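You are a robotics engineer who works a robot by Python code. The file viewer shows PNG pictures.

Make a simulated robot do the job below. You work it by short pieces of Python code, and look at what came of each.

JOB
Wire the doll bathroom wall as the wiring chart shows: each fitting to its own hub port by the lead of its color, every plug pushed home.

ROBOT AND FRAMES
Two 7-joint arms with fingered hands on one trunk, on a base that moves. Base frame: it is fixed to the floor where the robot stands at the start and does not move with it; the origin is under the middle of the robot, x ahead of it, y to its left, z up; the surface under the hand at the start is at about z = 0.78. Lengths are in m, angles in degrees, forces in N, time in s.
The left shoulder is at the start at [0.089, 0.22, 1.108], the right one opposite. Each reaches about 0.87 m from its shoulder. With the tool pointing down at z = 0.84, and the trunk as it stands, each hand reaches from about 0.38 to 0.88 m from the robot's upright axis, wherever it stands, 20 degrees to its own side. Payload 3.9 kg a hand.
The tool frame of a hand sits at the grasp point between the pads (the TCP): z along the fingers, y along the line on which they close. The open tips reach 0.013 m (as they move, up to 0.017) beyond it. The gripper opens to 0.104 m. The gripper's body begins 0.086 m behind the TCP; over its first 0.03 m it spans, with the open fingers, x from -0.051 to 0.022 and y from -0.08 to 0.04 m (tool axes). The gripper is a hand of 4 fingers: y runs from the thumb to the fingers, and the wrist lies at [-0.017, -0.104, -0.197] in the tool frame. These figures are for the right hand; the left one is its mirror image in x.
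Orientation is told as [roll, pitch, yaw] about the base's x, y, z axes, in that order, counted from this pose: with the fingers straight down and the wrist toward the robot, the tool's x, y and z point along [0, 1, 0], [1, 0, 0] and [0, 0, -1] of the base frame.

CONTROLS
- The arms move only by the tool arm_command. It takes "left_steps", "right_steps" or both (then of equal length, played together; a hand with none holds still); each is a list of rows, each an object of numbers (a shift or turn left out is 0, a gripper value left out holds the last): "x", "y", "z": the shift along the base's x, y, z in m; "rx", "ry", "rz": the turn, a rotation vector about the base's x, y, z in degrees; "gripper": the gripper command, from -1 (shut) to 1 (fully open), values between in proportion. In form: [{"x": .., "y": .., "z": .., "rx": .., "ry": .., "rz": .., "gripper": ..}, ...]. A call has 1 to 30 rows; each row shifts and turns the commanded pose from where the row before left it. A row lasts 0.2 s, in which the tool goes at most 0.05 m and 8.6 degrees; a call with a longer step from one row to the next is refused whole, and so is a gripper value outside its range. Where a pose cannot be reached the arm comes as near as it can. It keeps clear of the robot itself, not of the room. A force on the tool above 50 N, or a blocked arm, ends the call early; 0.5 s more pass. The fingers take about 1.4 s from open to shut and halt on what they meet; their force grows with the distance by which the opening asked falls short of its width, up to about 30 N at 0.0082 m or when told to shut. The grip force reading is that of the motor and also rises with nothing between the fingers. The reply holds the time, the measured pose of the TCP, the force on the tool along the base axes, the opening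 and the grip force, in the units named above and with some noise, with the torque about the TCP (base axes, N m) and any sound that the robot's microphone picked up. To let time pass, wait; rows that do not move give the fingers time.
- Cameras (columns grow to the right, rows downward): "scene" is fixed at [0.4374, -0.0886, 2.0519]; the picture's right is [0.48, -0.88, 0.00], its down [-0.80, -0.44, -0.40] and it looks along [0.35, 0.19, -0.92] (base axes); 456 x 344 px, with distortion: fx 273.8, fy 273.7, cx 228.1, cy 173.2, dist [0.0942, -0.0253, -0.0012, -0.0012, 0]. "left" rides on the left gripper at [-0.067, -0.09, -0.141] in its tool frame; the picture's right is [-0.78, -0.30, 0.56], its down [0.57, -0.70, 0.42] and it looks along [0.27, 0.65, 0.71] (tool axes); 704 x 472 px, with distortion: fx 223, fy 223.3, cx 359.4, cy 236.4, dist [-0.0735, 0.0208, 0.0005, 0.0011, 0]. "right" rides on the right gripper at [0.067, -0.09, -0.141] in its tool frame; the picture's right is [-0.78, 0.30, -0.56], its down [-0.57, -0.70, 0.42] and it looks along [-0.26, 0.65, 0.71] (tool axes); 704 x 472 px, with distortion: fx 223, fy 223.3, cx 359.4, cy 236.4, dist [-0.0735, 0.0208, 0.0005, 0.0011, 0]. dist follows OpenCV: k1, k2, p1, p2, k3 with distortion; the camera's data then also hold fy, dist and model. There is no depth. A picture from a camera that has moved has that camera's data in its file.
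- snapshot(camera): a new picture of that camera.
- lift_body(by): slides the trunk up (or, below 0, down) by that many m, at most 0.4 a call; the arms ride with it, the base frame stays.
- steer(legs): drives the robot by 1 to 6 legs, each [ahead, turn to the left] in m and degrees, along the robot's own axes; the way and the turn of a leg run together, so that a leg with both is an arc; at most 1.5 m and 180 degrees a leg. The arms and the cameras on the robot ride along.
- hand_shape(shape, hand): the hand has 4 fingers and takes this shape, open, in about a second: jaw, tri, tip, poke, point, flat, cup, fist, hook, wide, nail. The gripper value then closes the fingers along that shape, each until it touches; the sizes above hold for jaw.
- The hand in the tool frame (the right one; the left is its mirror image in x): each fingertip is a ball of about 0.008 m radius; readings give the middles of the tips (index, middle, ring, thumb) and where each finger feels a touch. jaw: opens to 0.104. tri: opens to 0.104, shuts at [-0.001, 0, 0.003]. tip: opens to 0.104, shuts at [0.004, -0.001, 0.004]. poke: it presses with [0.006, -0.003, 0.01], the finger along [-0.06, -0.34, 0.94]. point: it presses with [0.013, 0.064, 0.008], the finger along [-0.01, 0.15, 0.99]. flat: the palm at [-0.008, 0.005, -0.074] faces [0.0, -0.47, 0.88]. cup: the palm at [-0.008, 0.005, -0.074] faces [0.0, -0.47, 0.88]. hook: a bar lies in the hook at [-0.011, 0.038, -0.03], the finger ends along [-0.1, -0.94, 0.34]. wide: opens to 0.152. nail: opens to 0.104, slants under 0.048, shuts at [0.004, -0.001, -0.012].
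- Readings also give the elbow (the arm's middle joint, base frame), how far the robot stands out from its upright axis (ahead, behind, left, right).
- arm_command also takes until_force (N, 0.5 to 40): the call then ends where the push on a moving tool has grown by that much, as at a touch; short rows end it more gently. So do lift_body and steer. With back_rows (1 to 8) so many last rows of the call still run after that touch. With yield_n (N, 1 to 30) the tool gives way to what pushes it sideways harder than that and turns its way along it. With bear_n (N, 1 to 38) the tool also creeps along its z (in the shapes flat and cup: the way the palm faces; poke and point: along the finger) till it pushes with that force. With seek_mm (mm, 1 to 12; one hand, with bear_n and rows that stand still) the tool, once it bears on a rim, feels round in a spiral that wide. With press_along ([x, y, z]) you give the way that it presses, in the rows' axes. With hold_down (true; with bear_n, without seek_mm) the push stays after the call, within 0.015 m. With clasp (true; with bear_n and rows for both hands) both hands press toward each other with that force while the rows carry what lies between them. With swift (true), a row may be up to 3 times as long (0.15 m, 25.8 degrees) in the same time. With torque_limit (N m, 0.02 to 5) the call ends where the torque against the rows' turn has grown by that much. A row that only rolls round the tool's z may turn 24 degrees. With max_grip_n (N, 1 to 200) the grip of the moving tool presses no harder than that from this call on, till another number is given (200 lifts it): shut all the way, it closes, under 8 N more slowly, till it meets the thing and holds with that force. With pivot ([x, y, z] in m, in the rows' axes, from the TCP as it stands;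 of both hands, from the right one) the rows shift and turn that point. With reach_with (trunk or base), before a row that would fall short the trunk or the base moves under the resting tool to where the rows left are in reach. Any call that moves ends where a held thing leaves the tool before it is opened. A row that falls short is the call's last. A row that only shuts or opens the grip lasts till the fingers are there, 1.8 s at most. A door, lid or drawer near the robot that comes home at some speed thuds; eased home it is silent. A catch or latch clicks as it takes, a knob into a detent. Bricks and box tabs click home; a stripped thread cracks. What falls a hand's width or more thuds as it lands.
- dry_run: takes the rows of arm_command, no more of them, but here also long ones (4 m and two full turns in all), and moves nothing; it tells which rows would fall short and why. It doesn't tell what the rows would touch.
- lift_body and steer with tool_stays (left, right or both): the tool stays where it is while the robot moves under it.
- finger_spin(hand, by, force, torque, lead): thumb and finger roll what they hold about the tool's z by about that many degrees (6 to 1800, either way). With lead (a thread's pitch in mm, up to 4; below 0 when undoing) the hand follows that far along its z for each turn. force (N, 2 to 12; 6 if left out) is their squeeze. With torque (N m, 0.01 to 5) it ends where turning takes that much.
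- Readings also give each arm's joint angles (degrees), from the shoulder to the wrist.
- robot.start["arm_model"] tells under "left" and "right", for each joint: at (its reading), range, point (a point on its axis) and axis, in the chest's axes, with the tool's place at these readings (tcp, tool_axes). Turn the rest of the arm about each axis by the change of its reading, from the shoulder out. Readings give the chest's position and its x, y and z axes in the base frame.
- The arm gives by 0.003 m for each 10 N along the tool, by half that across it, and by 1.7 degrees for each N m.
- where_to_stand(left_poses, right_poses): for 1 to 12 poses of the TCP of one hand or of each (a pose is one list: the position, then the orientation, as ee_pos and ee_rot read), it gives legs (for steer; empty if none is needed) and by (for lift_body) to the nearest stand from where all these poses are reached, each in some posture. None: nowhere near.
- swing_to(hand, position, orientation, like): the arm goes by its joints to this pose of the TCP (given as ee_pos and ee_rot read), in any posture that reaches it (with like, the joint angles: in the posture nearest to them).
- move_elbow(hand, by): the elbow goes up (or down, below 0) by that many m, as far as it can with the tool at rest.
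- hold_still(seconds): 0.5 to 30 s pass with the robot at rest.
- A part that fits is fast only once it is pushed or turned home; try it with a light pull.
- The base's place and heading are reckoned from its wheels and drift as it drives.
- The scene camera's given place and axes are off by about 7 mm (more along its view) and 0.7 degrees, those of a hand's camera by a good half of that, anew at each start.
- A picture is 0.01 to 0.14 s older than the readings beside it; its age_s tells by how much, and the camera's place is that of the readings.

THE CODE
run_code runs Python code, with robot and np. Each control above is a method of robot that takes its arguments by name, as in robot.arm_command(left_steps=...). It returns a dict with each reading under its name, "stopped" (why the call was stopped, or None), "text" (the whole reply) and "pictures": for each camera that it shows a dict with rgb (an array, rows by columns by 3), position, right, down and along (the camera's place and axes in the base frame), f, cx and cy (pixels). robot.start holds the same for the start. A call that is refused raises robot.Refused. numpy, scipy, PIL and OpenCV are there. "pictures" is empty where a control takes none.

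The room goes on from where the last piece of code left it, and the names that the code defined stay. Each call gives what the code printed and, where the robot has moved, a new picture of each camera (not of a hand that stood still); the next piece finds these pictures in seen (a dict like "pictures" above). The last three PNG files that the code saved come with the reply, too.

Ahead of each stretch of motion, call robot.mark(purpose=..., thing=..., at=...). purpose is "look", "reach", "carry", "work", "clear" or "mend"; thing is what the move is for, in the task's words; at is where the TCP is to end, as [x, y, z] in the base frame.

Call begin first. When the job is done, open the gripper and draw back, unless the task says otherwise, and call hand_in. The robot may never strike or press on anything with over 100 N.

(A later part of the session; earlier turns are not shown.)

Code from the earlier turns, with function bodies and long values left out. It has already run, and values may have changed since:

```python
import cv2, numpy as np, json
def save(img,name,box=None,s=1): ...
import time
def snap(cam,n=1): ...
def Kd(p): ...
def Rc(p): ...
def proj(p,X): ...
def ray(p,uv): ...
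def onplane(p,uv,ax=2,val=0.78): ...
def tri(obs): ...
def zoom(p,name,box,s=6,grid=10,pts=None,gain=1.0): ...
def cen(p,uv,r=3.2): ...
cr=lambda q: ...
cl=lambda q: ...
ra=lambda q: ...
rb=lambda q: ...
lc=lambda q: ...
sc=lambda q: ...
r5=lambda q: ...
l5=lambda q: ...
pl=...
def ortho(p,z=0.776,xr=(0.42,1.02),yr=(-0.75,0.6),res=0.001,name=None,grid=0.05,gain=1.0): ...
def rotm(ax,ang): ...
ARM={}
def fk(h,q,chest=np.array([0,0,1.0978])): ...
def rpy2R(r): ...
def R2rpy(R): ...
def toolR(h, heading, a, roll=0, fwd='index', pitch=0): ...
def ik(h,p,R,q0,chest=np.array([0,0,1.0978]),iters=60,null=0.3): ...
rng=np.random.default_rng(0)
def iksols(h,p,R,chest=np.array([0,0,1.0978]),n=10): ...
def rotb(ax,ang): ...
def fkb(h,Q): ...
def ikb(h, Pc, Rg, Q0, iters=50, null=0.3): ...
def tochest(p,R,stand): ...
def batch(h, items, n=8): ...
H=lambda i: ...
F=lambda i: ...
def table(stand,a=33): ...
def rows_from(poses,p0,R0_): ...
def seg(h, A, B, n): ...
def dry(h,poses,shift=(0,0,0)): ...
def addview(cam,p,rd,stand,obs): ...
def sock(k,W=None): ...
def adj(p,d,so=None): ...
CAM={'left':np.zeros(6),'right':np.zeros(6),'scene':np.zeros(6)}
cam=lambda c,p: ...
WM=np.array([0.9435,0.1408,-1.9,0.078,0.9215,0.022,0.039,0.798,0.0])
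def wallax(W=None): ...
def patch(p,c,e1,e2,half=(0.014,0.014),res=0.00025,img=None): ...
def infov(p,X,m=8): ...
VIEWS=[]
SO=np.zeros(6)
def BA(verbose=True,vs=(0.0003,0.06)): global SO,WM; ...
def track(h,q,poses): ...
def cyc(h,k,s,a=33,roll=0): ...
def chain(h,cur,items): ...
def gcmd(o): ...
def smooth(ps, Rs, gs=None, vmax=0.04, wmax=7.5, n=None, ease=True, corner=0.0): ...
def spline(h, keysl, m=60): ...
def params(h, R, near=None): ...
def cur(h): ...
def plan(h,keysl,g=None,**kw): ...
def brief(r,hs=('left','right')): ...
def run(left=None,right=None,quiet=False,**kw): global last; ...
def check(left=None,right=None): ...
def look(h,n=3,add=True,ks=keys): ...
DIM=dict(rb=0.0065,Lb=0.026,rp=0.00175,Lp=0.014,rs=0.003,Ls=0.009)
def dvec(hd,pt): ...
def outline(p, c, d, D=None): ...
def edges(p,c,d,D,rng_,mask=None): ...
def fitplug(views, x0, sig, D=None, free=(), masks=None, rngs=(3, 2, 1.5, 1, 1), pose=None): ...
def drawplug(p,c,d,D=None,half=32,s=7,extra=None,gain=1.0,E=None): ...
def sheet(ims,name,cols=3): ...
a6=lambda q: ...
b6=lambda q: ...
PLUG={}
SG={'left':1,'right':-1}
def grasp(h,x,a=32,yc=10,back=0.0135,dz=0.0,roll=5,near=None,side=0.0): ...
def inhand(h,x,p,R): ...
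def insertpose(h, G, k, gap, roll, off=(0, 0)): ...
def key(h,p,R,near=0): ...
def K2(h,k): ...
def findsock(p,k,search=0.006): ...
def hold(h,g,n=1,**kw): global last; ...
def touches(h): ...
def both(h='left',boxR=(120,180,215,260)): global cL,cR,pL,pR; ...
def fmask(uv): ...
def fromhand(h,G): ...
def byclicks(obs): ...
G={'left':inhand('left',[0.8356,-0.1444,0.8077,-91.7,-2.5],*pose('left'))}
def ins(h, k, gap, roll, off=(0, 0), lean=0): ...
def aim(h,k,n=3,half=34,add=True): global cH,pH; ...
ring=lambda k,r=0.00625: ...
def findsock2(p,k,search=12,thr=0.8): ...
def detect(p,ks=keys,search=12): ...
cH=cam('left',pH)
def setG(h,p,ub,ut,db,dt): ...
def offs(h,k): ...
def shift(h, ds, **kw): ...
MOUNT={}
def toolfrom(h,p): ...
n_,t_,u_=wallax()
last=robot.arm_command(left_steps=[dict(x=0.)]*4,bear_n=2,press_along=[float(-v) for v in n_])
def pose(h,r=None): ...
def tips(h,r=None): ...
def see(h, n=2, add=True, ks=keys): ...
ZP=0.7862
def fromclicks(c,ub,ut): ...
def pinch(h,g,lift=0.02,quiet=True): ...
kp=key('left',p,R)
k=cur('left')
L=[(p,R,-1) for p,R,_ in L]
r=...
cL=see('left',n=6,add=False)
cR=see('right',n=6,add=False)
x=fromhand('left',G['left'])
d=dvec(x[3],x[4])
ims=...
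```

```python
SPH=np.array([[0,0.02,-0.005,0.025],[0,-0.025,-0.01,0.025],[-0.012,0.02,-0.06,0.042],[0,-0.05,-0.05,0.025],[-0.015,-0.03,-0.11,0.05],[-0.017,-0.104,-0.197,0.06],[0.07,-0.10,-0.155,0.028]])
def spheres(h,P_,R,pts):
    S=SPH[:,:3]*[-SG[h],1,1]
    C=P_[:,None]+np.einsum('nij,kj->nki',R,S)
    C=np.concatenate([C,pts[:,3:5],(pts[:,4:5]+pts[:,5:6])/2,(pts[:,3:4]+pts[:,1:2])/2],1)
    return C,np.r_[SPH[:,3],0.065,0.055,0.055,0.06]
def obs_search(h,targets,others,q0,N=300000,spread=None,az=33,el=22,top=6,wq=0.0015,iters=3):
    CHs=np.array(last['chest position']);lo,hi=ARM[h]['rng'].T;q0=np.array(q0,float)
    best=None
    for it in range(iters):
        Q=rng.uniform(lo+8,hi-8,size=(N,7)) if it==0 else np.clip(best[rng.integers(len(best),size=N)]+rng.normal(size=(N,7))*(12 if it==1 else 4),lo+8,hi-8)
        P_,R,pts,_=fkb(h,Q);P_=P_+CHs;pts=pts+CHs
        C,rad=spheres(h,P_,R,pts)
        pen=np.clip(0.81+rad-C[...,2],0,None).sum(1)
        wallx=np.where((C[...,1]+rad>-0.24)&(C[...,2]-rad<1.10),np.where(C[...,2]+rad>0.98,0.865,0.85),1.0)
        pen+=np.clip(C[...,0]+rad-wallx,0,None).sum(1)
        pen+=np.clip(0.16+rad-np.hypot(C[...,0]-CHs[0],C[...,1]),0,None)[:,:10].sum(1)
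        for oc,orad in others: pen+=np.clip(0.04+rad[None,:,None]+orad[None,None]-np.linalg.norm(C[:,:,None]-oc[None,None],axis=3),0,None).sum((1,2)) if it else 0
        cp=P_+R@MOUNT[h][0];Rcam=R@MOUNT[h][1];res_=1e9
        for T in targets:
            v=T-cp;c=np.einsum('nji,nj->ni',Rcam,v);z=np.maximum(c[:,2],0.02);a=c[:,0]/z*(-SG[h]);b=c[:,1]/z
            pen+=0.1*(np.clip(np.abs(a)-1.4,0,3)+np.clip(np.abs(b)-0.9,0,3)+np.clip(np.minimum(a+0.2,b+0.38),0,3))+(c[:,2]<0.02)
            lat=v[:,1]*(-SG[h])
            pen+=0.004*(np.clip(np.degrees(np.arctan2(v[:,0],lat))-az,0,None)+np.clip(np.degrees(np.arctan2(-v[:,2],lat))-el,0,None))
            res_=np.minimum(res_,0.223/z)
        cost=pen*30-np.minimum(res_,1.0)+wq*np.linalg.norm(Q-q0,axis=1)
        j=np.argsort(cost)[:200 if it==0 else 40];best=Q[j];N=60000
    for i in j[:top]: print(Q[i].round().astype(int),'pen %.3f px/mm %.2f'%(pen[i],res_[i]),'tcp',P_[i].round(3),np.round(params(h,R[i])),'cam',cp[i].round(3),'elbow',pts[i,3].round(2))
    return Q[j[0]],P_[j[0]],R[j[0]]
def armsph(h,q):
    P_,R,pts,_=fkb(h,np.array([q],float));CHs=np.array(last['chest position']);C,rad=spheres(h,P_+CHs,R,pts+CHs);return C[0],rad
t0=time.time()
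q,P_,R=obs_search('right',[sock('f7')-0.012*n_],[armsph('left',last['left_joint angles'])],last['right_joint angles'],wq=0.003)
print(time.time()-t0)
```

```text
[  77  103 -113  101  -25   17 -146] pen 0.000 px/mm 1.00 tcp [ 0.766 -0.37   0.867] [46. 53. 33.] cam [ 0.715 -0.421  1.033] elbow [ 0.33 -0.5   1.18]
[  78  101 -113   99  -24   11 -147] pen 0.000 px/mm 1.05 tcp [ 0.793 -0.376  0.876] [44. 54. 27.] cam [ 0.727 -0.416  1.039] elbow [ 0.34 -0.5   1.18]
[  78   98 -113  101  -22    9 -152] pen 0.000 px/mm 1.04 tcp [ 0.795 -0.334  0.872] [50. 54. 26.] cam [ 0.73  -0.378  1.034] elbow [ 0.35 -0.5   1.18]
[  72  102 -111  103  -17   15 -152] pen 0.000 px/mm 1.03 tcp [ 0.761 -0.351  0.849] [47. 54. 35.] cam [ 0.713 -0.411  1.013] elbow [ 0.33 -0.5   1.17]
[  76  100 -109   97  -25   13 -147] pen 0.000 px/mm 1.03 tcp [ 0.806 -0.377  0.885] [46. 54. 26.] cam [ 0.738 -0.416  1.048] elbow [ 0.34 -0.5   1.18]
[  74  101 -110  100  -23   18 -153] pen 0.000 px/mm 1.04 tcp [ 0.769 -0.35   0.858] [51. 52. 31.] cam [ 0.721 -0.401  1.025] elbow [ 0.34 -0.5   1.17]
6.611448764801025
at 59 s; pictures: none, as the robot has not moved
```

```python
ko=([0.765,-0.351,0.851],47,54,35)
Rr=plan('right',[ko]);print(len(Rr),check(right=Rr))
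robot.mark(purpose='look',thing='pin at the shower lamp socket',at=ko[0])
r=run(right=Rr)
cL=see('left',n=3,add=False);cR=see('right',n=4)
x=fromhand('left',G['left']);offs('left','f7')
sheet([drawplug(cL,x[:3],dvec(x[3],x[4]),half=34,s=10,extra=[sock('f7')],gain=1.5),drawplug(cR,x[:3],dvec(x[3],x[4]),half=26,s=13,extra=[sock('f7')],gain=1.3)],'a.png')
```

```text
8 every row is in reach
t 61.6 stopped None
["right joints allow a turn about the tool's z of: [140.0, 0.0]"]
right {'ee_pos': [0.7649, -0.3517, 0.8515], 'ee_rot': [54.1, 35.0, -42.8], 'ft_force': [-0.2, 0.8, 0.5], 'wrist_torque': [0.03, 0.01, -0.03], 'opening': 0.0275, 'grip_force': 0.1, 'fingertips': [[0.0093, 0.0199, 0.0036], [-0.0104, -0.0026, -0.0459], [-0.0293, -0.0076, -0.0536], [0.0005, -0.0214, 0.0036]], 'joint angles': [70.7, 101.5, -108.0, 101.6, -20.8, 15.9, -148.6], 'elbow': [0.3343, -0.4981, 1.1688]}
chest [0.1949, -0.0007, 1.0975] [0.1965, -0.0004, 0.0]
left sockets {'f6': np.float64(0.1)} shift mm [0.2 1.2 0.2]
right sockets {'f7': np.float64(0.2), 'f8': np.float64(0.2), 'h1': np.float64(0.1), 'h2': np.float64(0.2), 'h3': np.float64(0.2), 'h6': np.float64(0.2), 'h7': np.float64(0.1), 'h8': np.float64(0.1), 'h9': np.float64(0.1)} shift mm [-0.2 -1.2 -1. ]
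tip minus socket (in, left, up) mm [-8.4 -1.8  0.4] heading-wall -0.0 pitch 0.3
at 62 s; pictures: scene, right, a.png
```

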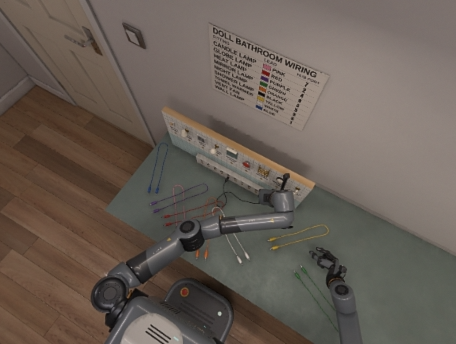

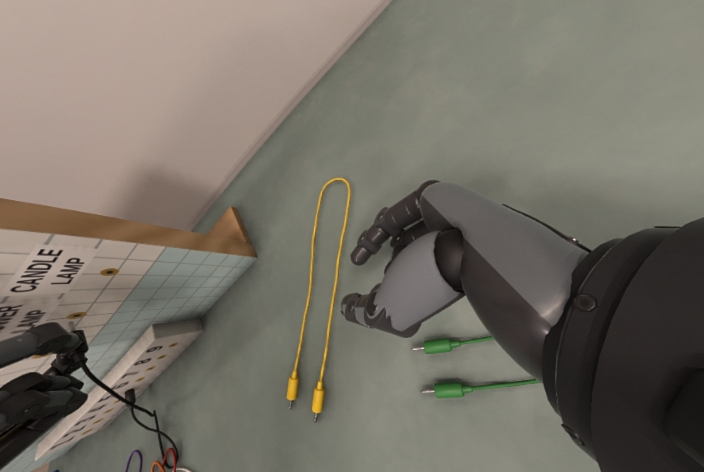

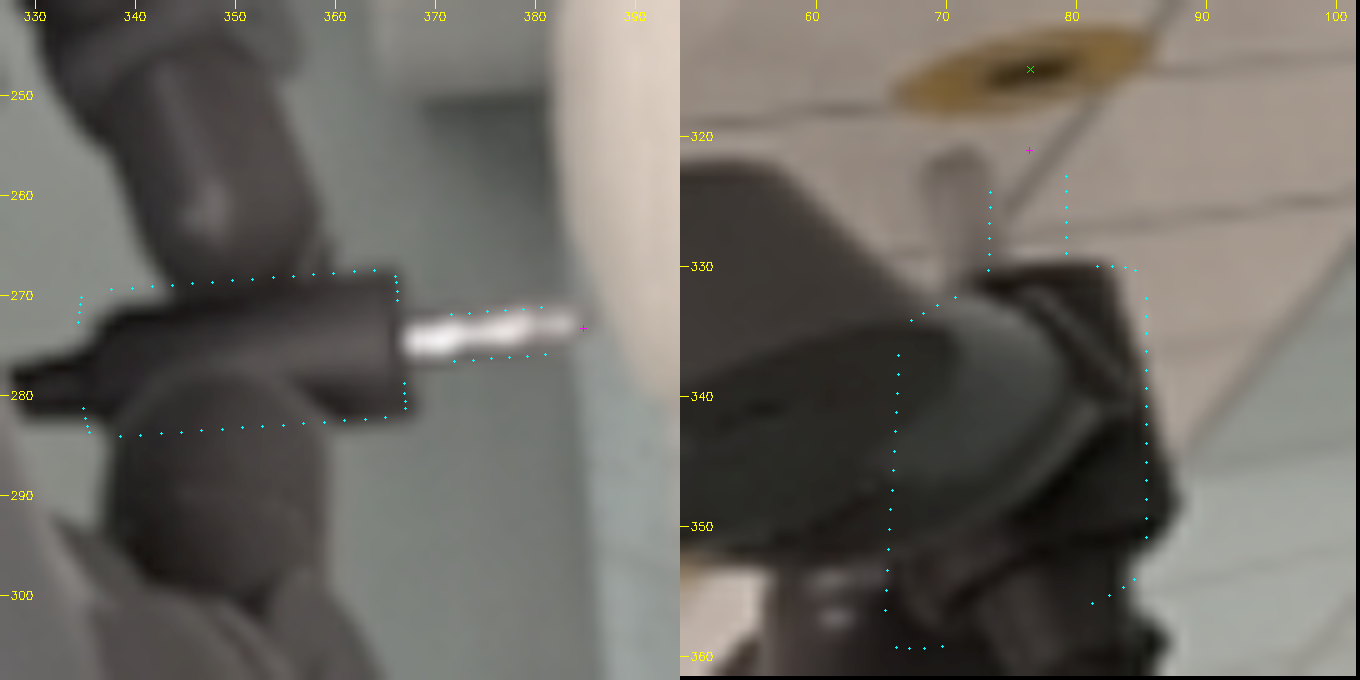

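```python
def stereoG(h,cH,cO,tipH,baseH,tipO,show=True,piv=0.0272):
    # tip from both views; the axis runs from the tip through the pinch, whose depth in the own view is known
    t,e=tri([(cH,tipH),(cO,tipO)])
    rt=ray(cH,tipH)[0];t=cH['position']+rt*((t-cH['position'])@rt)
    P_,R=pose(h);pin=P_+R@PIV[h]
    rb=ray(cH,baseH)[0];nrm=np.cross(rt,rb);nrm/=np.linalg.norm(nrm)
    pin=pin-nrm*((pin-cH['position'])@nrm)
    d=(t-pin);L_=np.linalg.norm(d);d/=L_
    G[h]=(R.T@(t-d*DIM['Lp']-P_),R.T@d);s=-SG[h]
    print('resid',e,'pinch to tip',round(L_,4),'a_eff',round(np.degrees(np.arctan2(G[h][1][2],s*G[h][1][0])),1),'skew',round(np.degrees(np.arcsin(-G[h][1][1])),1))
    x=fromhand(h,G[h])
    if show: sheet([drawplug(cH,x[:3],d,half=34,s=8,gain=1.5),drawplug(cO,x[:3],d,half=24,s=11,gain=1.5)],'a.png')
PIV={'left':G['left'][0]-0.0134*G['left'][1]};PIV['right']=PIV['left']*[-1,1,1];print(PIV)
stereoG('left',cL,cR,(385,272.8),(366.8,275.0),(70.7,320.9));offs('left','f7')
```

```text
{'left': array([-0.00283063, -0.00219753, -0.01039078]), 'right': array([ 0.00283063, -0.00219753, -0.01039078])}
resid [array([0.6, 0.3]), array([-0.1,  0.5])] pinch to tip 0.0274 a_eff 22.5 skew 16.9
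tip minus socket (in, left, up) mm [-8.5 -1.6  4. ] heading-wall 2.0 pitch 7.9
at 62 s; pictures: a.png
```

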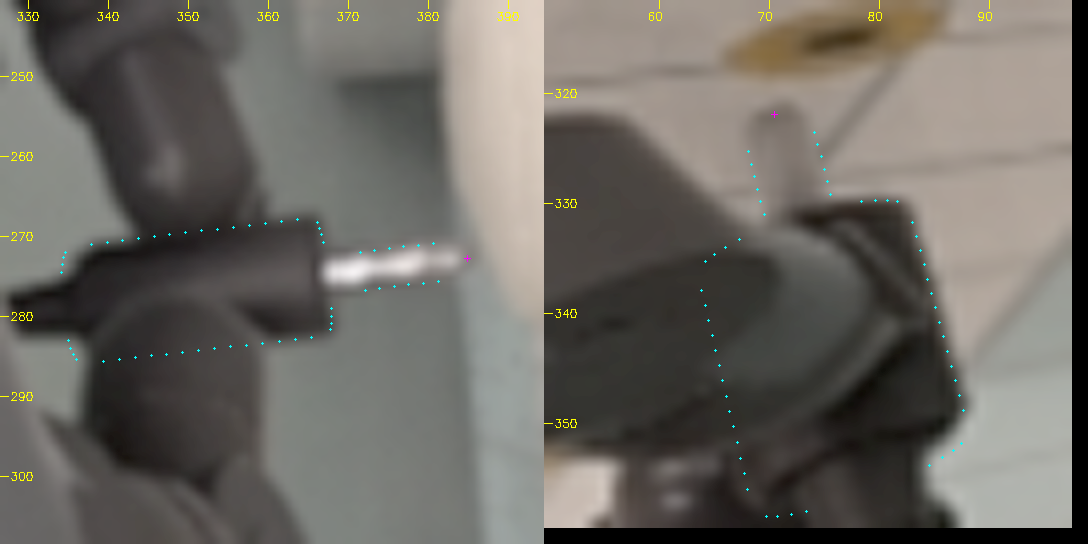

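```python
robot.mark(purpose='work',thing='black lead plug into shower lamp socket',at=[0.909,-0.091,0.921])
r=shift('left',np.array([(2,1.2,-3),(4.5,1.6,-4.2),(7,1.6,-4.2),(9,1.6,-4.0),(11,1.6,-3.7)])*1e-3,until_force=2.5)
def pair(h,k,n=3,save='a.png'):
    global cH,cO
    o='right' if h=='left' else 'left'
    cH=see(h,n=n,add=False);cO=see(o,n=n,add=False)
    x=fromhand(h,G[h]);d=dvec(x[3],x[4]);offs(h,k)
    sheet([drawplug(cH,x[:3],d,half=34,s=8,extra=[sock(k)],gain=1.5),drawplug(cO,x[:3],d,half=24,s=11,extra=[sock(k)],gain=1.4)],save)
pair('left','f7')
```

```text
t 63.1 stopped None
["left joints allow a turn about the tool's z of: [250.0, -10.0]"]
left {'ee_pos': [0.8979, -0.0912, 0.9183], 'ee_rot': [-22.8, 26.9, 105.1], 'ft_force': [-1.4, -0.3, -0.7], 'wrist_torque': [0.0, 0.0, 0.0], 'opening': 0.0039, 'grip_force': 5.3, 'fingertips': [[-0.0078, 0.0068, -0.0119], [0.0115, -0.0018, -0.056], [0.0294, -0.0051, -0.063], [-0.0011, -0.0139, -0.0132]], 'touch': [[-0.005, 0.0014, -0.0077], None, None, [-0.0031, -0.0081, -0.009]], 'joint angles': [87.6, -1.8, -59.1, 39.5, 52.0, -98.5, 170.5], 'elbow': [0.551, 0.1037, 1.0885]}
chest [0.1945, 0.0, 1.0978] [0.1965, -0.0004, 0.0]
right sockets {'f8': np.float64(0.4), 'h1': np.float64(0.2), 'h2': np.float64(0.2), 'h3': np.float64(0.2), 'h6': np.float64(0.2), 'h7': np.float64(0.1), 'h8': np.float64(0.0), 'h9': np.float64(0.1)} shift mm [-0.3 -0.8 -1.1]
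tip minus socket (in, left, up) mm [4.3 0.5 1.4] heading-wall 2.0 pitch 7.8
at 63 s; pictures: scene, left, a.png
```

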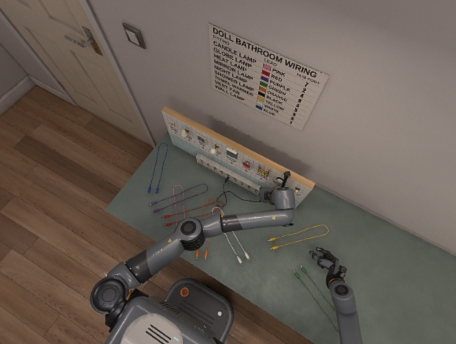

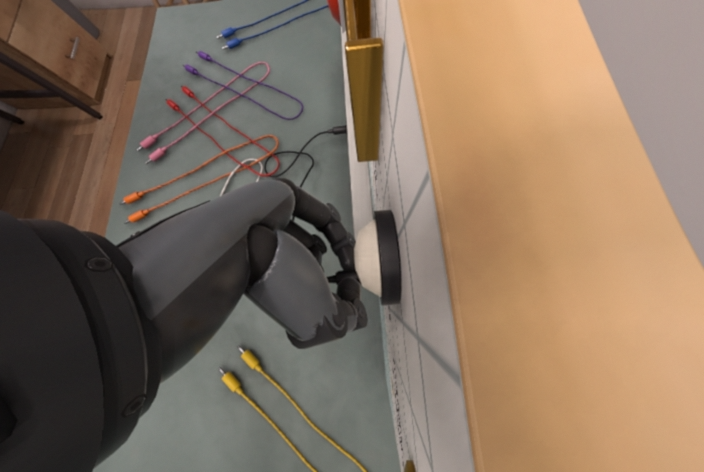

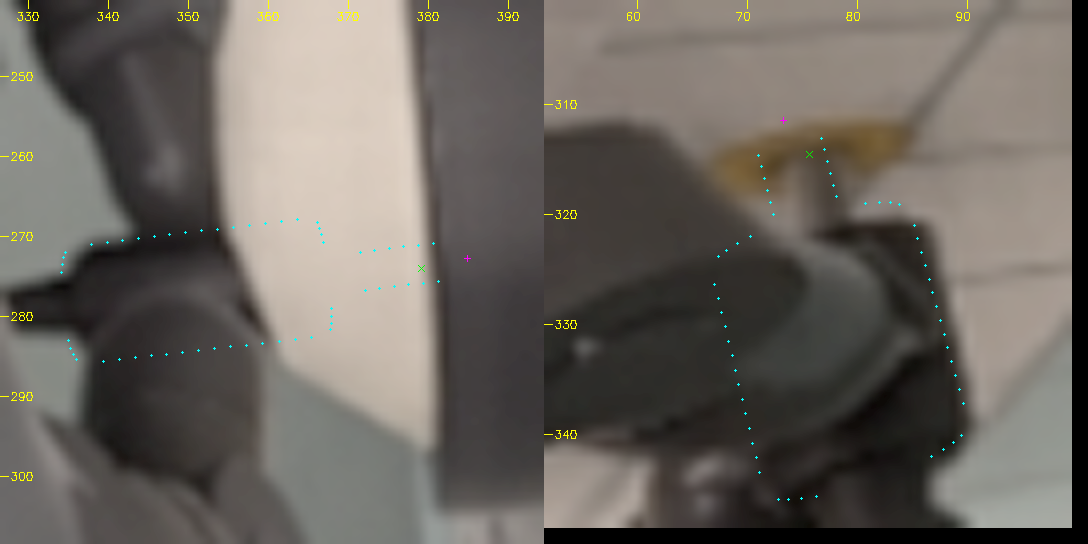

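```python
r=shift('left',np.array([(1,0.1,1.3),(2.2,0.2,2.6),(4,0.3,3.1),(6,0.3,3.1),(8,0.3,3.1)])*1e-3,until_force=7)
def home(h,n=6,f=14):
    global last
    n_,t_,u_=wallax()
    last=robot.arm_command(**{h+'_steps':[dict(x=0.)]*n},bear_n=f,press_along=[float(v) for v in n_]);brief(last,[h])
pair('left','f7')
```

```text
t 64.6 stopped None
["left joints allow a turn about the tool's z of: [240.0, 0.0]"]
left {'ee_pos': [0.9062, -0.0917, 0.9213], 'ee_rot': [-22.9, 26.9, 105.1], 'ft_force': [-4.5, 0.3, -1.1], 'wrist_torque': [0.0, -0.03, 0.01], 'opening': 0.0036, 'grip_force': 12.6, 'fingertips': [[-0.0086, 0.0069, -0.0107], [0.0108, -0.0015, -0.057], [0.03, -0.0038, -0.0643], [0.0, -0.0148, -0.012]], 'touch': [[-0.005, 0.003, -0.0064], None, None, [-0.0025, -0.0082, -0.0086]], 'joint angles': [92.2, -1.9, -67.4, 35.1, 62.0, -94.8, 170.1], 'elbow': [0.5482, 0.0942, 1.1049]}
chest [0.1947, -0.0005, 1.0986] [0.1965, -0.0004, 0.0]
right sockets {'f8': np.float64(0.2), 'h1': np.float64(0.1), 'h2': np.float64(0.2), 'h3': np.float64(0.2), 'h6': np.float64(0.3), 'h7': np.float64(0.1), 'h8': np.float64(0.0), 'h9': np.float64(0.1)} shift mm [-0.5 -0.4 -0.6]
tip minus socket (in, left, up) mm [8.  0.2 4.2] heading-wall 2.1 pitch 7.8
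at 65 s; pictures: scene, left, a.png
```

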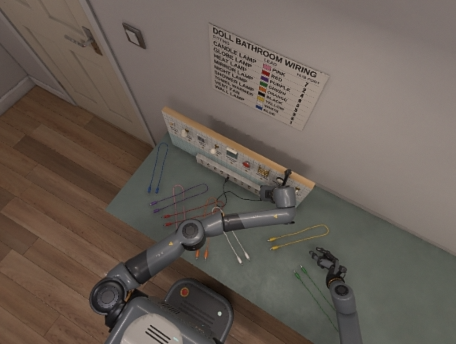

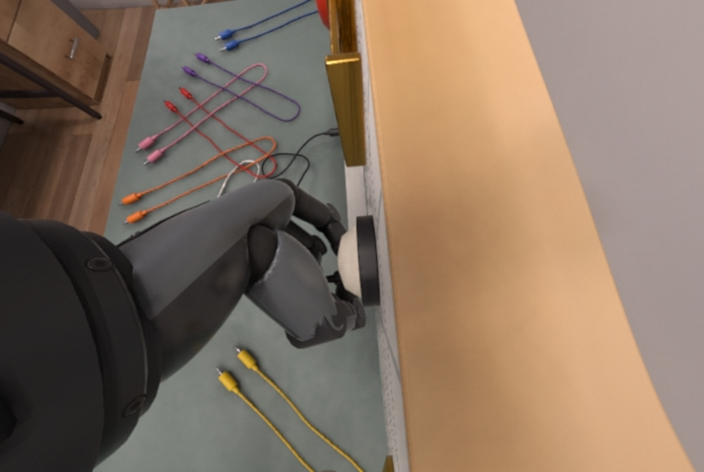

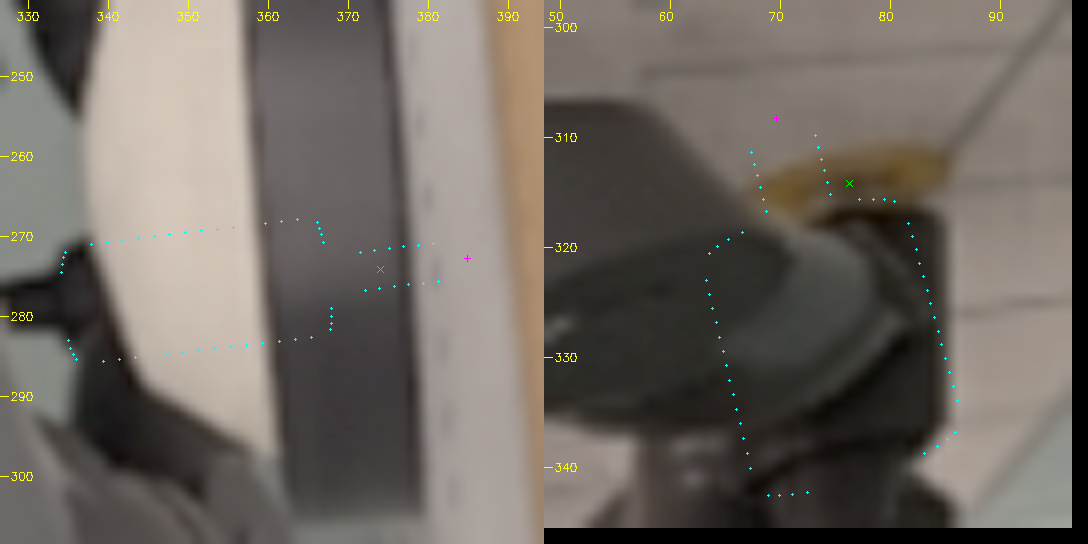

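```python
home('left',7);touches('left')
pair('left','f7')
```

```text
t 66.6 stopped None
["left joints allow a turn about the tool's z of: [0.0, 0.0]"]
left {'ee_pos': [0.9104, -0.0915, 0.9224], 'ee_rot': [-22.9, 27.0, 105.0], 'ft_force': [-9.0, 2.6, -1.9], 'mean force': [-8.48, 1.47, -1.32], 'wrist_torque': [-0.04, -0.09, 0.01], 'opening': 0.0037, 'grip_force': 11.7, 'fingertips': [[-0.0086, 0.0069, -0.0107], [0.0108, -0.0015, -0.057], [0.03, -0.0038, -0.0643], [0.0002, -0.0135, -0.0147]], 'touch': [[-0.0048, 0.0022, -0.0072], None, None, [-0.0021, -0.0081, -0.0079]], 'joint angles': [95.9, -8.1, -69.9, 21.6, 65.7, -91.0, 164.7], 'elbow': [0.5344, 0.0602, 1.1124]}
chest [0.1942, -0.0001, 1.0986] [0.1965, -0.0004, 0.0]
tips [[0.9109, -0.0788, 0.931], [0.9062, -0.0987, 0.9405]]
touch 0 [ 0.9105 -0.0855  0.929 ]
touch 3 [ 0.9102 -0.0952  0.9333]
right sockets {'f8': np.float64(0.2), 'h9': np.float64(0.2)} shift mm [-0.4 -1.8 -0.4]
tip minus socket (in, left, up) mm [15.9  0.9  6. ] heading-wall 2.0 pitch 7.8
at 67 s; pictures: scene, left, a.png
```

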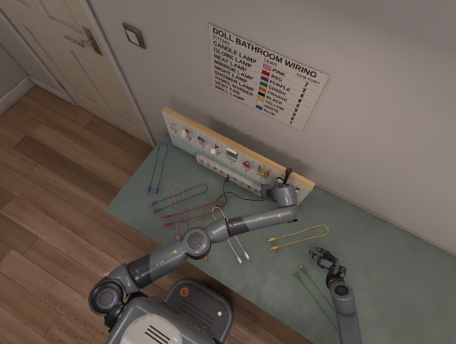

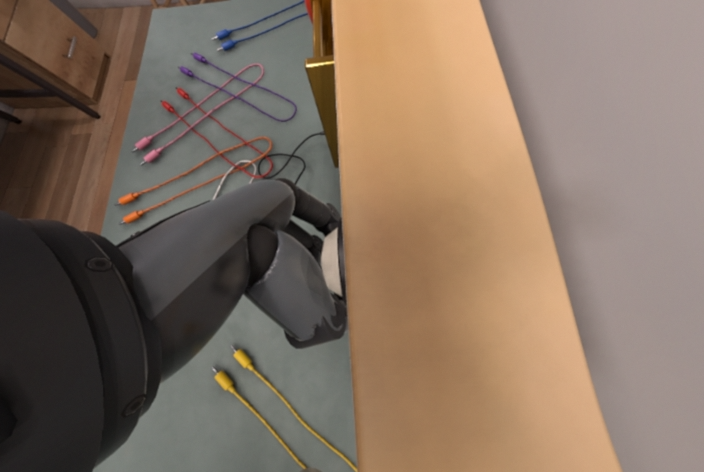

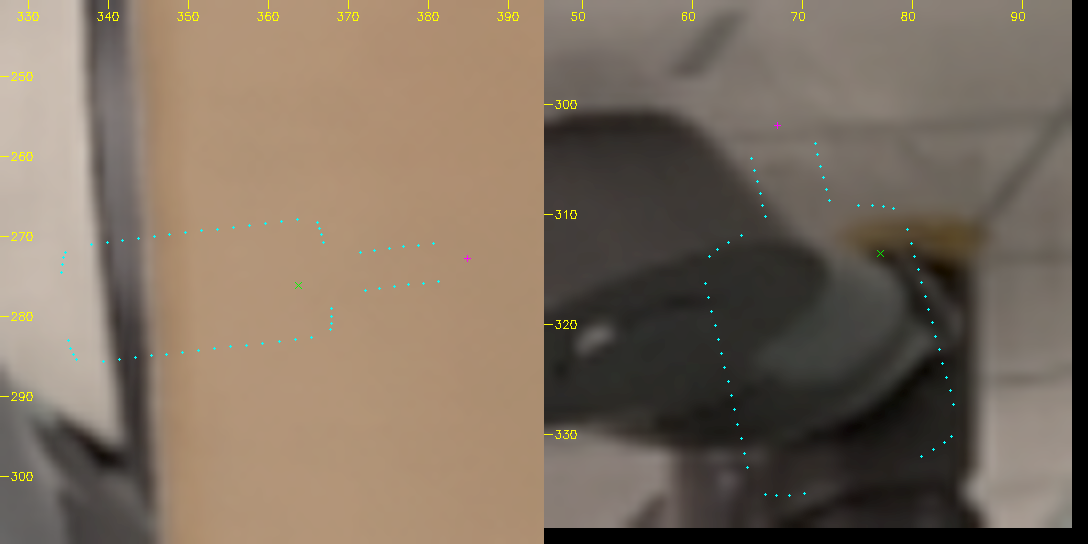

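```python
p,R=pose('left')
for s in [0.003,0.006,0.01]: print(s,check([(p+s*n_,R,None)]))
c=see('right',n=6,add=False)
s0=sock('f7')
sheet([drawplug(c,s0-g*n_,n_,half=24,s=11,extra=[s0],gain=1.7) for g in (0,0.003)],'a.png')
```

```text
0.003 every row is in reach
0.006 left hand would fall short: row 1 (row 1: the arm is stretched; short by 0.005 m and 0.0 degrees; no clear posture reaches the last pose from here; it does with the base 0.1 m ahead and 0.0 to the left; it does with the tool turned by [-25.0, -12.0, -10.0] degrees about the base axes; with reach_with the robot looks for a place from which the rows are in reach)
0.01 left hand would fall short: row 1 (row 1: the arm is stretched; short by 0.009 m and 0.0 degrees; no clear posture reaches the last pose from here; it does with the base 0.1 m ahead and 0.0 to the left; it does with the tool turned by [-25.0, -12.0, -10.0] degrees about the base axes; with reach_with the robot looks for a place from which the rows are in reach)
right sockets {'f8': np.float64(0.2), 'h9': np.float64(0.2)} shift mm [-0.4 -1.8 -0.4]
at 67 s; pictures: scene, a.png
```

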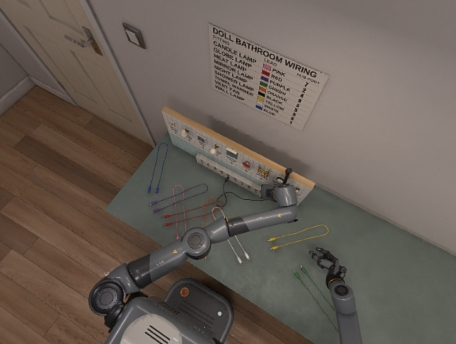

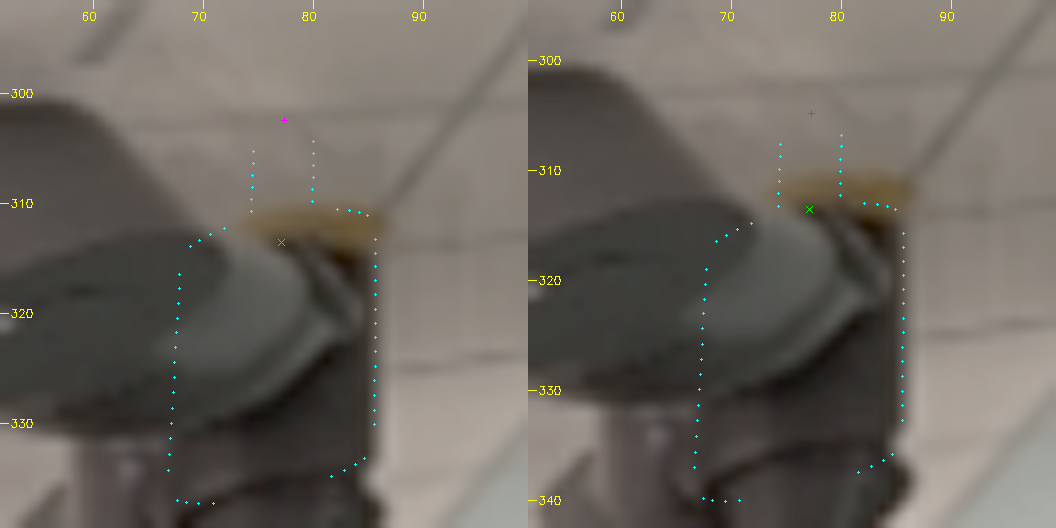

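```python
p,R=pose('left');pv=p+R@PIV['left']
ws=[]
for f in (1/3,2/3,1):
    Q=rotm(t_,-np.radians(6*f))@rotm(n_,-np.radians(4*f));ws.append((pv+Q@(p-pv)-0.001*n_,Q@R,None))
print(check(ws+[(ws[-1][0]+0.012*n_,ws[-1][1],None)]))
r=run(ws,max_grip_n=22)
home('left',8,15);touches('left')
c=see('right',n=4,add=False)
sheet([drawplug(c,s0-g*n_,n_,half=24,s=11,extra=[s0],gain=1.7) for g in (0,0.003)],'a.png')
```

```text
every row is in reach
t 67.7 stopped None
["left joints allow a turn about the tool's z of: [260.0, -10.0]"]
left {'ee_pos': [0.9124, -0.0917, 0.922], 'ee_rot': [-28.1, 32.1, 102.3], 'ft_force': [-5.1, 2.4, -1.6], 'wrist_torque': [0.05, 0.04, 0.03], 'opening': 0.0018, 'grip_force': 21.8, 'fingertips': [[-0.0086, 0.0069, -0.0107], [0.0108, -0.0015, -0.057], [0.03, -0.0038, -0.0643], [0.0018, -0.013, -0.0139]], 'touch': [[-0.0044, 0.0027, -0.0062], None, None, [-0.0005, -0.0076, -0.0081]], 'joint angles': [82.0, 0.3, -53.1, 46.9, 42.0, -96.3, 172.6], 'elbow': [0.557, 0.1213, 1.0613]}
chest [0.1937, 0.0001, 1.0947] [0.1965, -0.0004, 0.0]
t 69.5 stopped None
["left joints allow a turn about the tool's z of: [250.0, -10.0]"]
left {'ee_pos': [0.9149, -0.0922, 0.9222], 'ee_rot': [-27.9, 32.1, 102.6], 'ft_force': [-13.6, 2.8, -2.7], 'mean force': [-11.21, 2.5, -2.02], 'wrist_torque': [-0.02, -0.03, 0.08], 'opening': 0.0008, 'grip_force': 21.4, 'fingertips': [[-0.0082, 0.0076, -0.0103], [0.0108, -0.0015, -0.057], [0.03, -0.0038, -0.0643], [0.0039, -0.0121, -0.0125]], 'touch': [[-0.0054, 0.0034, -0.0052], None, None, [0.0007, -0.0077, -0.0073]], 'joint angles': [82.8, -0.4, -53.2, 44.8, 42.3, -95.6, 172.0], 'elbow': [0.5559, 0.1166, 1.0651]}
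chest [0.1935, -0.0008, 1.0953] [0.1965, -0.0004, 0.0]
tips [[0.9144, -0.0787, 0.9291], [0.907, -0.0994, 0.9364]]
touch 0 [ 0.9157 -0.0852  0.9264]
touch 3 [ 0.9117 -0.0963  0.9315]
right sockets {'f8': np.float64(0.2), 'h9': np.float64(0.2)} shift mm [-0.5 -1.7 -0.5]
at 70 s; pictures: scene, left, a.png
```

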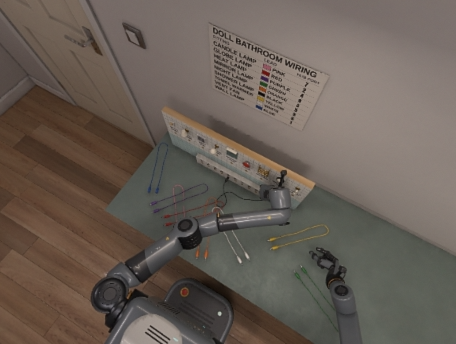

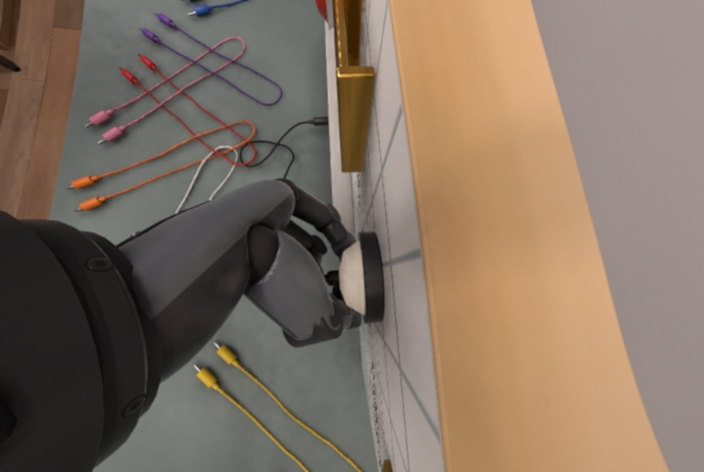

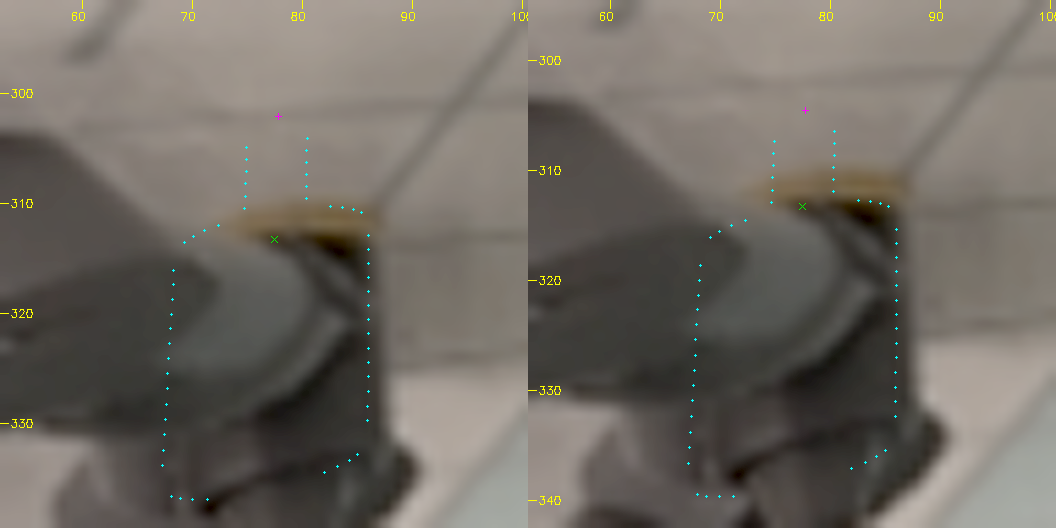

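```python
robot.mark(purpose='mend',thing='black lead plug in shower lamp socket',at=[0.90,-0.091,0.922])
cH=see('left',add=False)
p,R=pose('left');pv=p+R@PIV['left'];v=pv-s0;print('pinch minus socket',np.round([v@n_*1e3,v@t_*1e3,v@u_*1e3],1))
p,R=pose('left',last);pv=p+R@PIV['left'];v=pv-s0;print('by reading',np.round([v@n_*1e3,v@t_*1e3,v@u_*1e3],1))
r=shift('left',[(-0.002,0.0003,-0.0003),(-0.004,0.0005,-0.0005)],quiet=True);print(r['left_ft_force'])
r=hold('left',gcmd(0.019),1)
p,R=pose('left');pv=p+R@PIV['left'];v=pv-s0;print('by reading',np.round([v@n_*1e3,v@t_*1e3,v@u_*1e3],1))
cH=see('left',add=False)
p,R=pose('left');pv=p+R@PIV['left'];v=pv-s0;print('pinch minus socket',np.round([v@n_*1e3,v@t_*1e3,v@u_*1e3],1))
c=see('right',n=4,add=False)
sheet([drawplug(q,s0-0.003*n_,n_,half=hf,s=s,extra=[s0,pv],gain=1.7) for q,hf,s in ((cH,40,7),(c,28,10))],'a.png')
```

```text
pinch minus socket [-9.3  1.5  1.5]
by reading [-9.3  0.7  1. ]
[-5.6, 1.2, 1.5]
t 72.2 stopped None
["left joints allow a turn about the tool's z of: [260.0, -10.0]"]
left {'ee_pos': [0.9147, -0.0919, 0.9221], 'ee_rot': [-28.2, 32.0, 102.3], 'ft_force': [0.2, -0.6, 0.1], 'mean force': [-0.23, 0.01, 0.2], 'wrist_torque': [0.02, 0.0, -0.02], 'opening': 0.0194, 'grip_force': 0.0, 'fingertips': [[-0.0089, 0.0166, -0.0122], [0.0105, -0.0033, -0.0455], [0.0299, -0.0073, -0.0546], [0.0, -0.0188, -0.0137]], 'joint angles': [82.0, 0.3, -52.9, 46.7, 41.7, -96.2, 172.3], 'elbow': [0.556, 0.1229, 1.0646]}
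chest [0.1955, -0.0001, 1.0962] [0.1965, -0.0004, 0.0]
by reading [-9.6  1.   0.9]
pinch minus socket [-9.3  1.7  1.3]
right sockets {'f8': np.float64(0.4), 'h1': np.float64(0.1), 'h2': np.float64(0.1), 'h3': np.float64(0.1), 'h6': np.float64(0.2), 'h7': np.float64(0.1), 'h8': np.float64(0.0), 'h9': np.float64(0.0)} shift mm [-0.2 -1.2 -0.6]
at 74 s; pictures: scene, left, a.png
```

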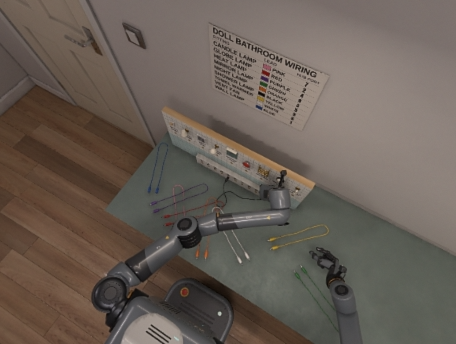

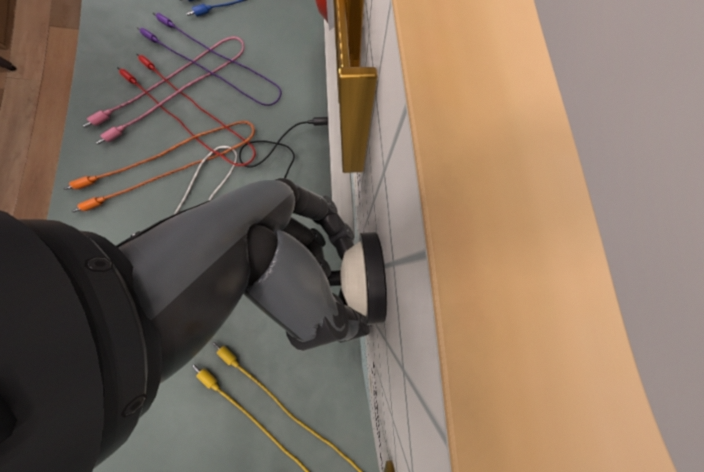

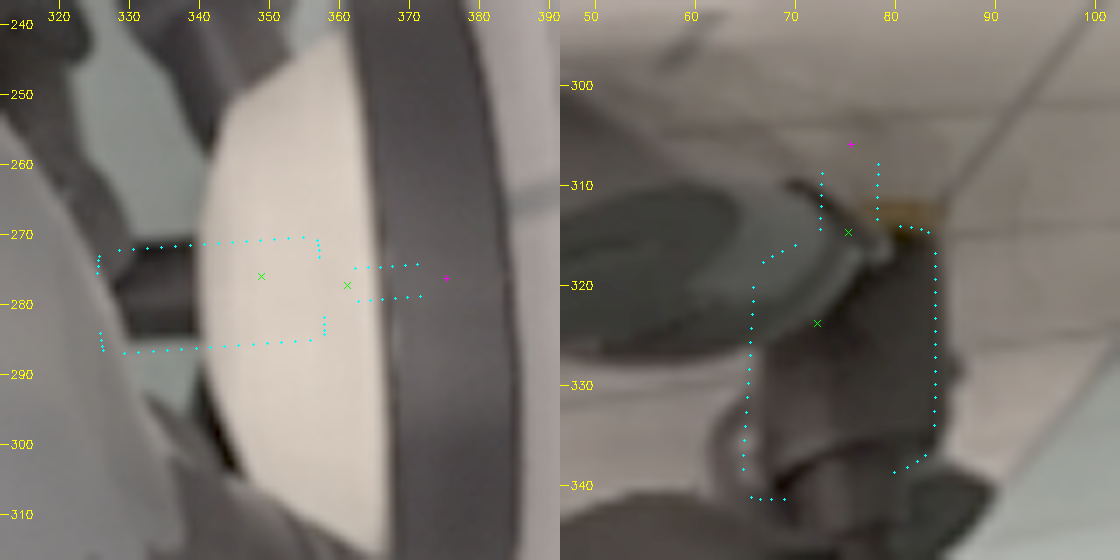

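```python
r=shift('left',[(-0.006,-0.0007,-0.0015),(-0.0115,-0.0007,-0.0018)],quiet=True)
r=hold('left',-1,2,max_grip_n=25);touches('left')
robot.mark(purpose='work',thing='black lead plug into shower lamp socket',at=[0.908,-0.092,0.921])
r=shift('left',[(s,0,0) for s in (0.003,0.006,0.009,0.011)],until_force=17);touches('left')
c=see('right',n=4,add=False)
sheet([drawplug(c,s0-g*n_,n_,half=24,s=11,extra=[s0],gain=1.7) for g in (0,0.003)],'a.png')
```

```text
t 79.8 stopped None
["left joints allow a turn about the tool's z of: [270.0, -10.0]"]
left {'ee_pos': [0.9047, -0.0918, 0.92], 'ee_rot': [-28.0, 32.2, 102.3], 'ft_force': [2.0, 1.6, 0.8], 'mean force': [0.46, 0.37, 0.34], 'wrist_torque': [0.02, 0.06, 0.0], 'opening': 0.0046, 'grip_force': 16.2, 'fingertips': [[-0.0079, 0.0071, -0.0122], [0.0109, -0.003, -0.0526], [0.0295, -0.0067, -0.0604], [0.0003, -0.0139, -0.0128]], 'touch': [[-0.0054, 0.0016, -0.007], None, None, [-0.0025, -0.0078, -0.0103]], 'joint angles': [78.6, -0.2, -48.9, 50.7, 36.2, -99.2, 172.4], 'elbow': [0.552, 0.1243, 1.0486]}
chest [0.1946, 0.0004, 1.0948] [0.1966, -0.0004, 0.0]
tips [[0.903, -0.0781, 0.9285], [0.8998, -0.0988, 0.9369]]
touch 0 [ 0.9049 -0.0856  0.9265]
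touch 3 [ 0.9024 -0.0935  0.9328]
t 81.0 stopped None
["left joints allow a turn about the tool's z of: [260.0, -10.0]", 'heard: snap']
left {'ee_pos': [0.9104, -0.0916, 0.9204], 'ee_rot': [-28.0, 32.1, 102.6], 'ft_force': [-11.3, 3.6, -0.7], 'wrist_torque': [-0.01, -0.02, 0.05], 'opening': 0.0031, 'grip_force': 24.9, 'fingertips': [[-0.0077, 0.0083, -0.0116], [0.0107, -0.0021, -0.0581], [0.03, -0.0037, -0.0638], [0.0032, -0.0124, -0.014]], 'touch': [[-0.0053, 0.0033, -0.0056], None, None, [0.0001, -0.0065, -0.0093]], 'joint angles': [80.6, -1.6, -49.1, 45.6, 37.2, -97.0, 171.0], 'elbow': [0.5516, 0.117, 1.0564]}
chest [0.192, 0.0003, 1.0953] [0.1964, -0.0004, 0.0]
tips [[0.9086, -0.0773, 0.9277], [0.9023, -0.0983, 0.9362]]
touch 0 [ 0.9109 -0.0846  0.9249]
touch 3 [ 0.9063 -0.0937  0.9308]
right sockets {'f8': np.float64(0.0), 'h1': np.float64(0.1), 'h2': np.float64(0.1), 'h3': np.float64(0.2), 'h6': np.float64(0.0), 'h7': np.float64(0.1), 'h8': np.float64(0.1), 'h9': np.float64(0.2)} shift mm [-0.1  0.7 -0.2]
at 81 s; pictures: scene, left, a.png
```

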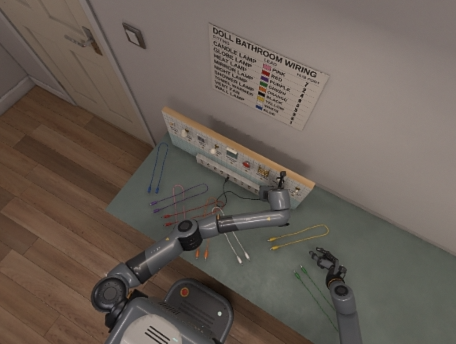

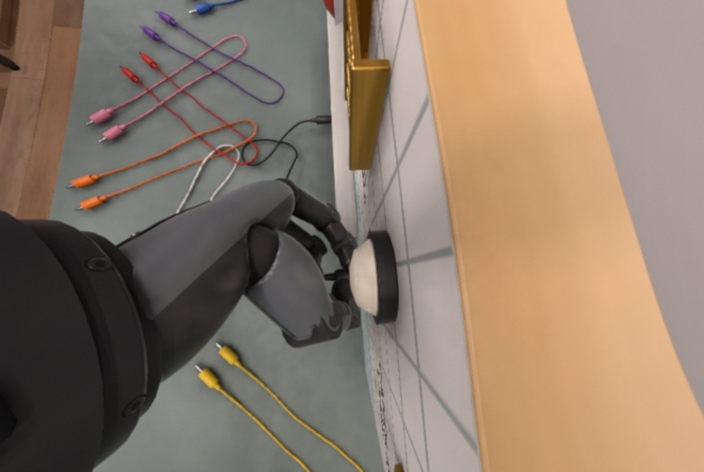

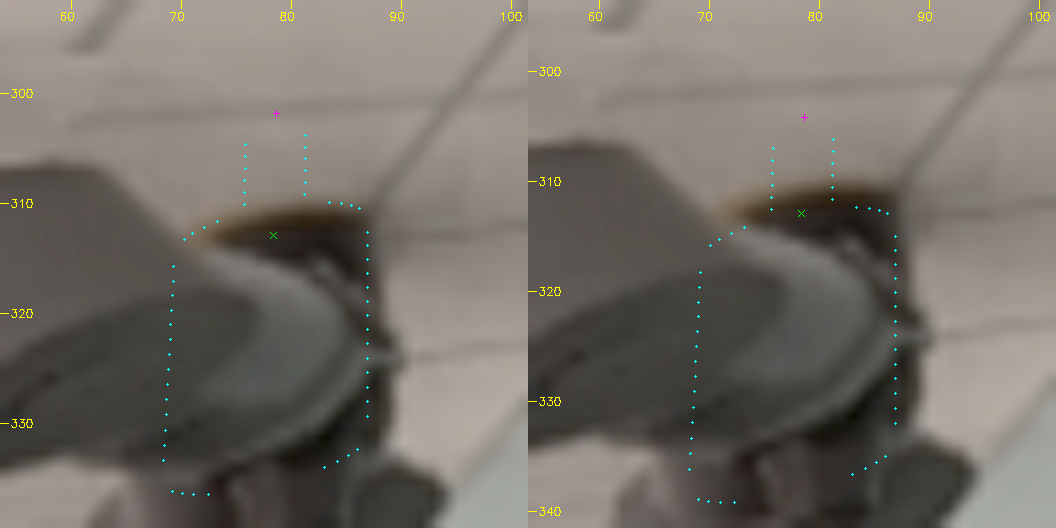

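```python
BA(verbose=False,vs=(0.0007,0.08));n_,t_,u_=wallax();print(WM.round(4))
vs=[adj(v['p'],CAM[v['cam']],SO if v['stand']==0 else None) for v in VIEWS]
ims=[]
for k,hd in [('blue1',-160),('blue2',-160),('pur1',140),('pur2',140),('red1',138),('red2',138),('pink1',-148),('pink2',-148),('or1',-162),('or2',-162),('wh1',-120),('wh2',-120)]:
    c0=onplane(vs[0],pl[k][1],2,ZP)[0]+0.012*dvec(hd,0)
    use=[v for v in (vs[0],vs[1],vs[2]) if infov(v,c0,12)]
    x,D,sd,E=fitplug(use,np.r_[c0,hd,0],[0.003,0.003,0.0005,6,0.1]);PLUG[k]=x;print(k,x.round(4),sd[3].round(1))
    ims.append(drawplug(use[-1],x[:3],dvec(x[3],0),half=20,s=5))
sheet(ims,'a.png',6)
qh4=np.array([50,16,-46,70,8,-107,160.])
q,P_,R=obs_search('right',[sock(k)-0.012*n_ for k in ('f0','f1','f3','h1','h4')],[armsph('left',qh4)],last['right_joint angles'],wq=0.002,az=30,el=33)
```

```text
[ 9.2910e-01  1.3830e-01 -2.0895e+00  7.6100e-02  9.3100e-01  2.3900e-02
  3.8000e-02  8.1280e-01 -1.0000e-04]
blue1 [ 6.619000e-01  4.443000e-01  7.864000e-01 -1.588024e+02  4.600000e-03] 0.5
blue2 [ 6.763000e-01  4.090000e-01  7.863000e-01 -1.572273e+02 -6.000000e-04] 0.6
pur1 [ 6.182000e-01  4.011000e-01  7.857000e-01  1.430686e+02 -1.700000e-03] 0.8
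pur2 [5.934000e-01 3.676000e-01 7.858000e-01 1.398826e+02 2.000000e-03] 0.6
red1 [5.949000e-01 3.111000e-01 7.862000e-01 1.319811e+02 4.000000e-04] 0.5
red2 [5.665000e-01 2.842000e-01 7.866000e-01 1.330344e+02 2.900000e-03] 0.5
pink1 [ 5.266000e-01  1.925000e-01  7.875000e-01 -1.434374e+02  7.000000e-04] 0.4
pink2 [ 5.487000e-01  1.618000e-01  7.881000e-01 -1.446084e+02 -1.300000e-03] 0.4
or1 [ 5.135000e-01  8.540000e-02  7.872000e-01 -1.605914e+02 -9.900000e-03] 0.5
or2 [ 5.28700e-01  4.98000e-02  7.87300e-01 -1.58733e+02 -1.12000e-02] 0.6
wh1 [ 5.824000e-01 -9.800000e-02  7.871000e-01 -1.220744e+02 -1.500000e-03] 0.6
wh2 [ 6.14900e-01 -1.18000e-01  7.86400e-01 -1.22406e+02 -2.60000e-03] 0.7
[  93   76 -122  114    0   42 -140] pen 0.000 px/mm 0.58 tcp [ 0.629 -0.024  0.921] [131. 109.  73.] cam [ 0.722 -0.149  1.012] elbow [ 0.46 -0.44  1.18]
[  88   78 -120  112  -11   12 -163] pen 0.000 px/mm 0.54 tcp [ 0.714 -0.076  0.848] [83. 59. 36.] cam [ 0.707 -0.163  1.006] elbow [ 0.45 -0.45  1.16]
[  94   76 -125  112  -10    5 -154] pen 0.000 px/mm 0.54 tcp [ 0.749 -0.083  0.859] [72. 58. 36.] cam [ 0.727 -0.166  1.018] elbow [ 0.45 -0.44  1.18]
[  89   78 -119  110  -15    5 -164] pen 0.000 px/mm 0.53 tcp [ 0.748 -0.086  0.86 ] [80. 56. 26.] cam [ 0.711 -0.16   1.021] elbow [ 0.45 -0.45  1.17]
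[  91   77 -122  113  -13    3 -163] pen 0.000 px/mm 0.55 tcp [ 0.737 -0.083  0.853] [77. 56. 28.] cam [ 0.705 -0.157  1.015] elbow [ 0.45 -0.45  1.17]
[  64   76  -87  107  -38   38 -105] pen 0.000 px/mm 0.58 tcp [ 0.673 -0.034  0.881] [86. 74. 73.] cam [ 0.737 -0.156  0.997] elbow [ 0.44 -0.46  1.1 ]
at 81 s; pictures: a.png
```

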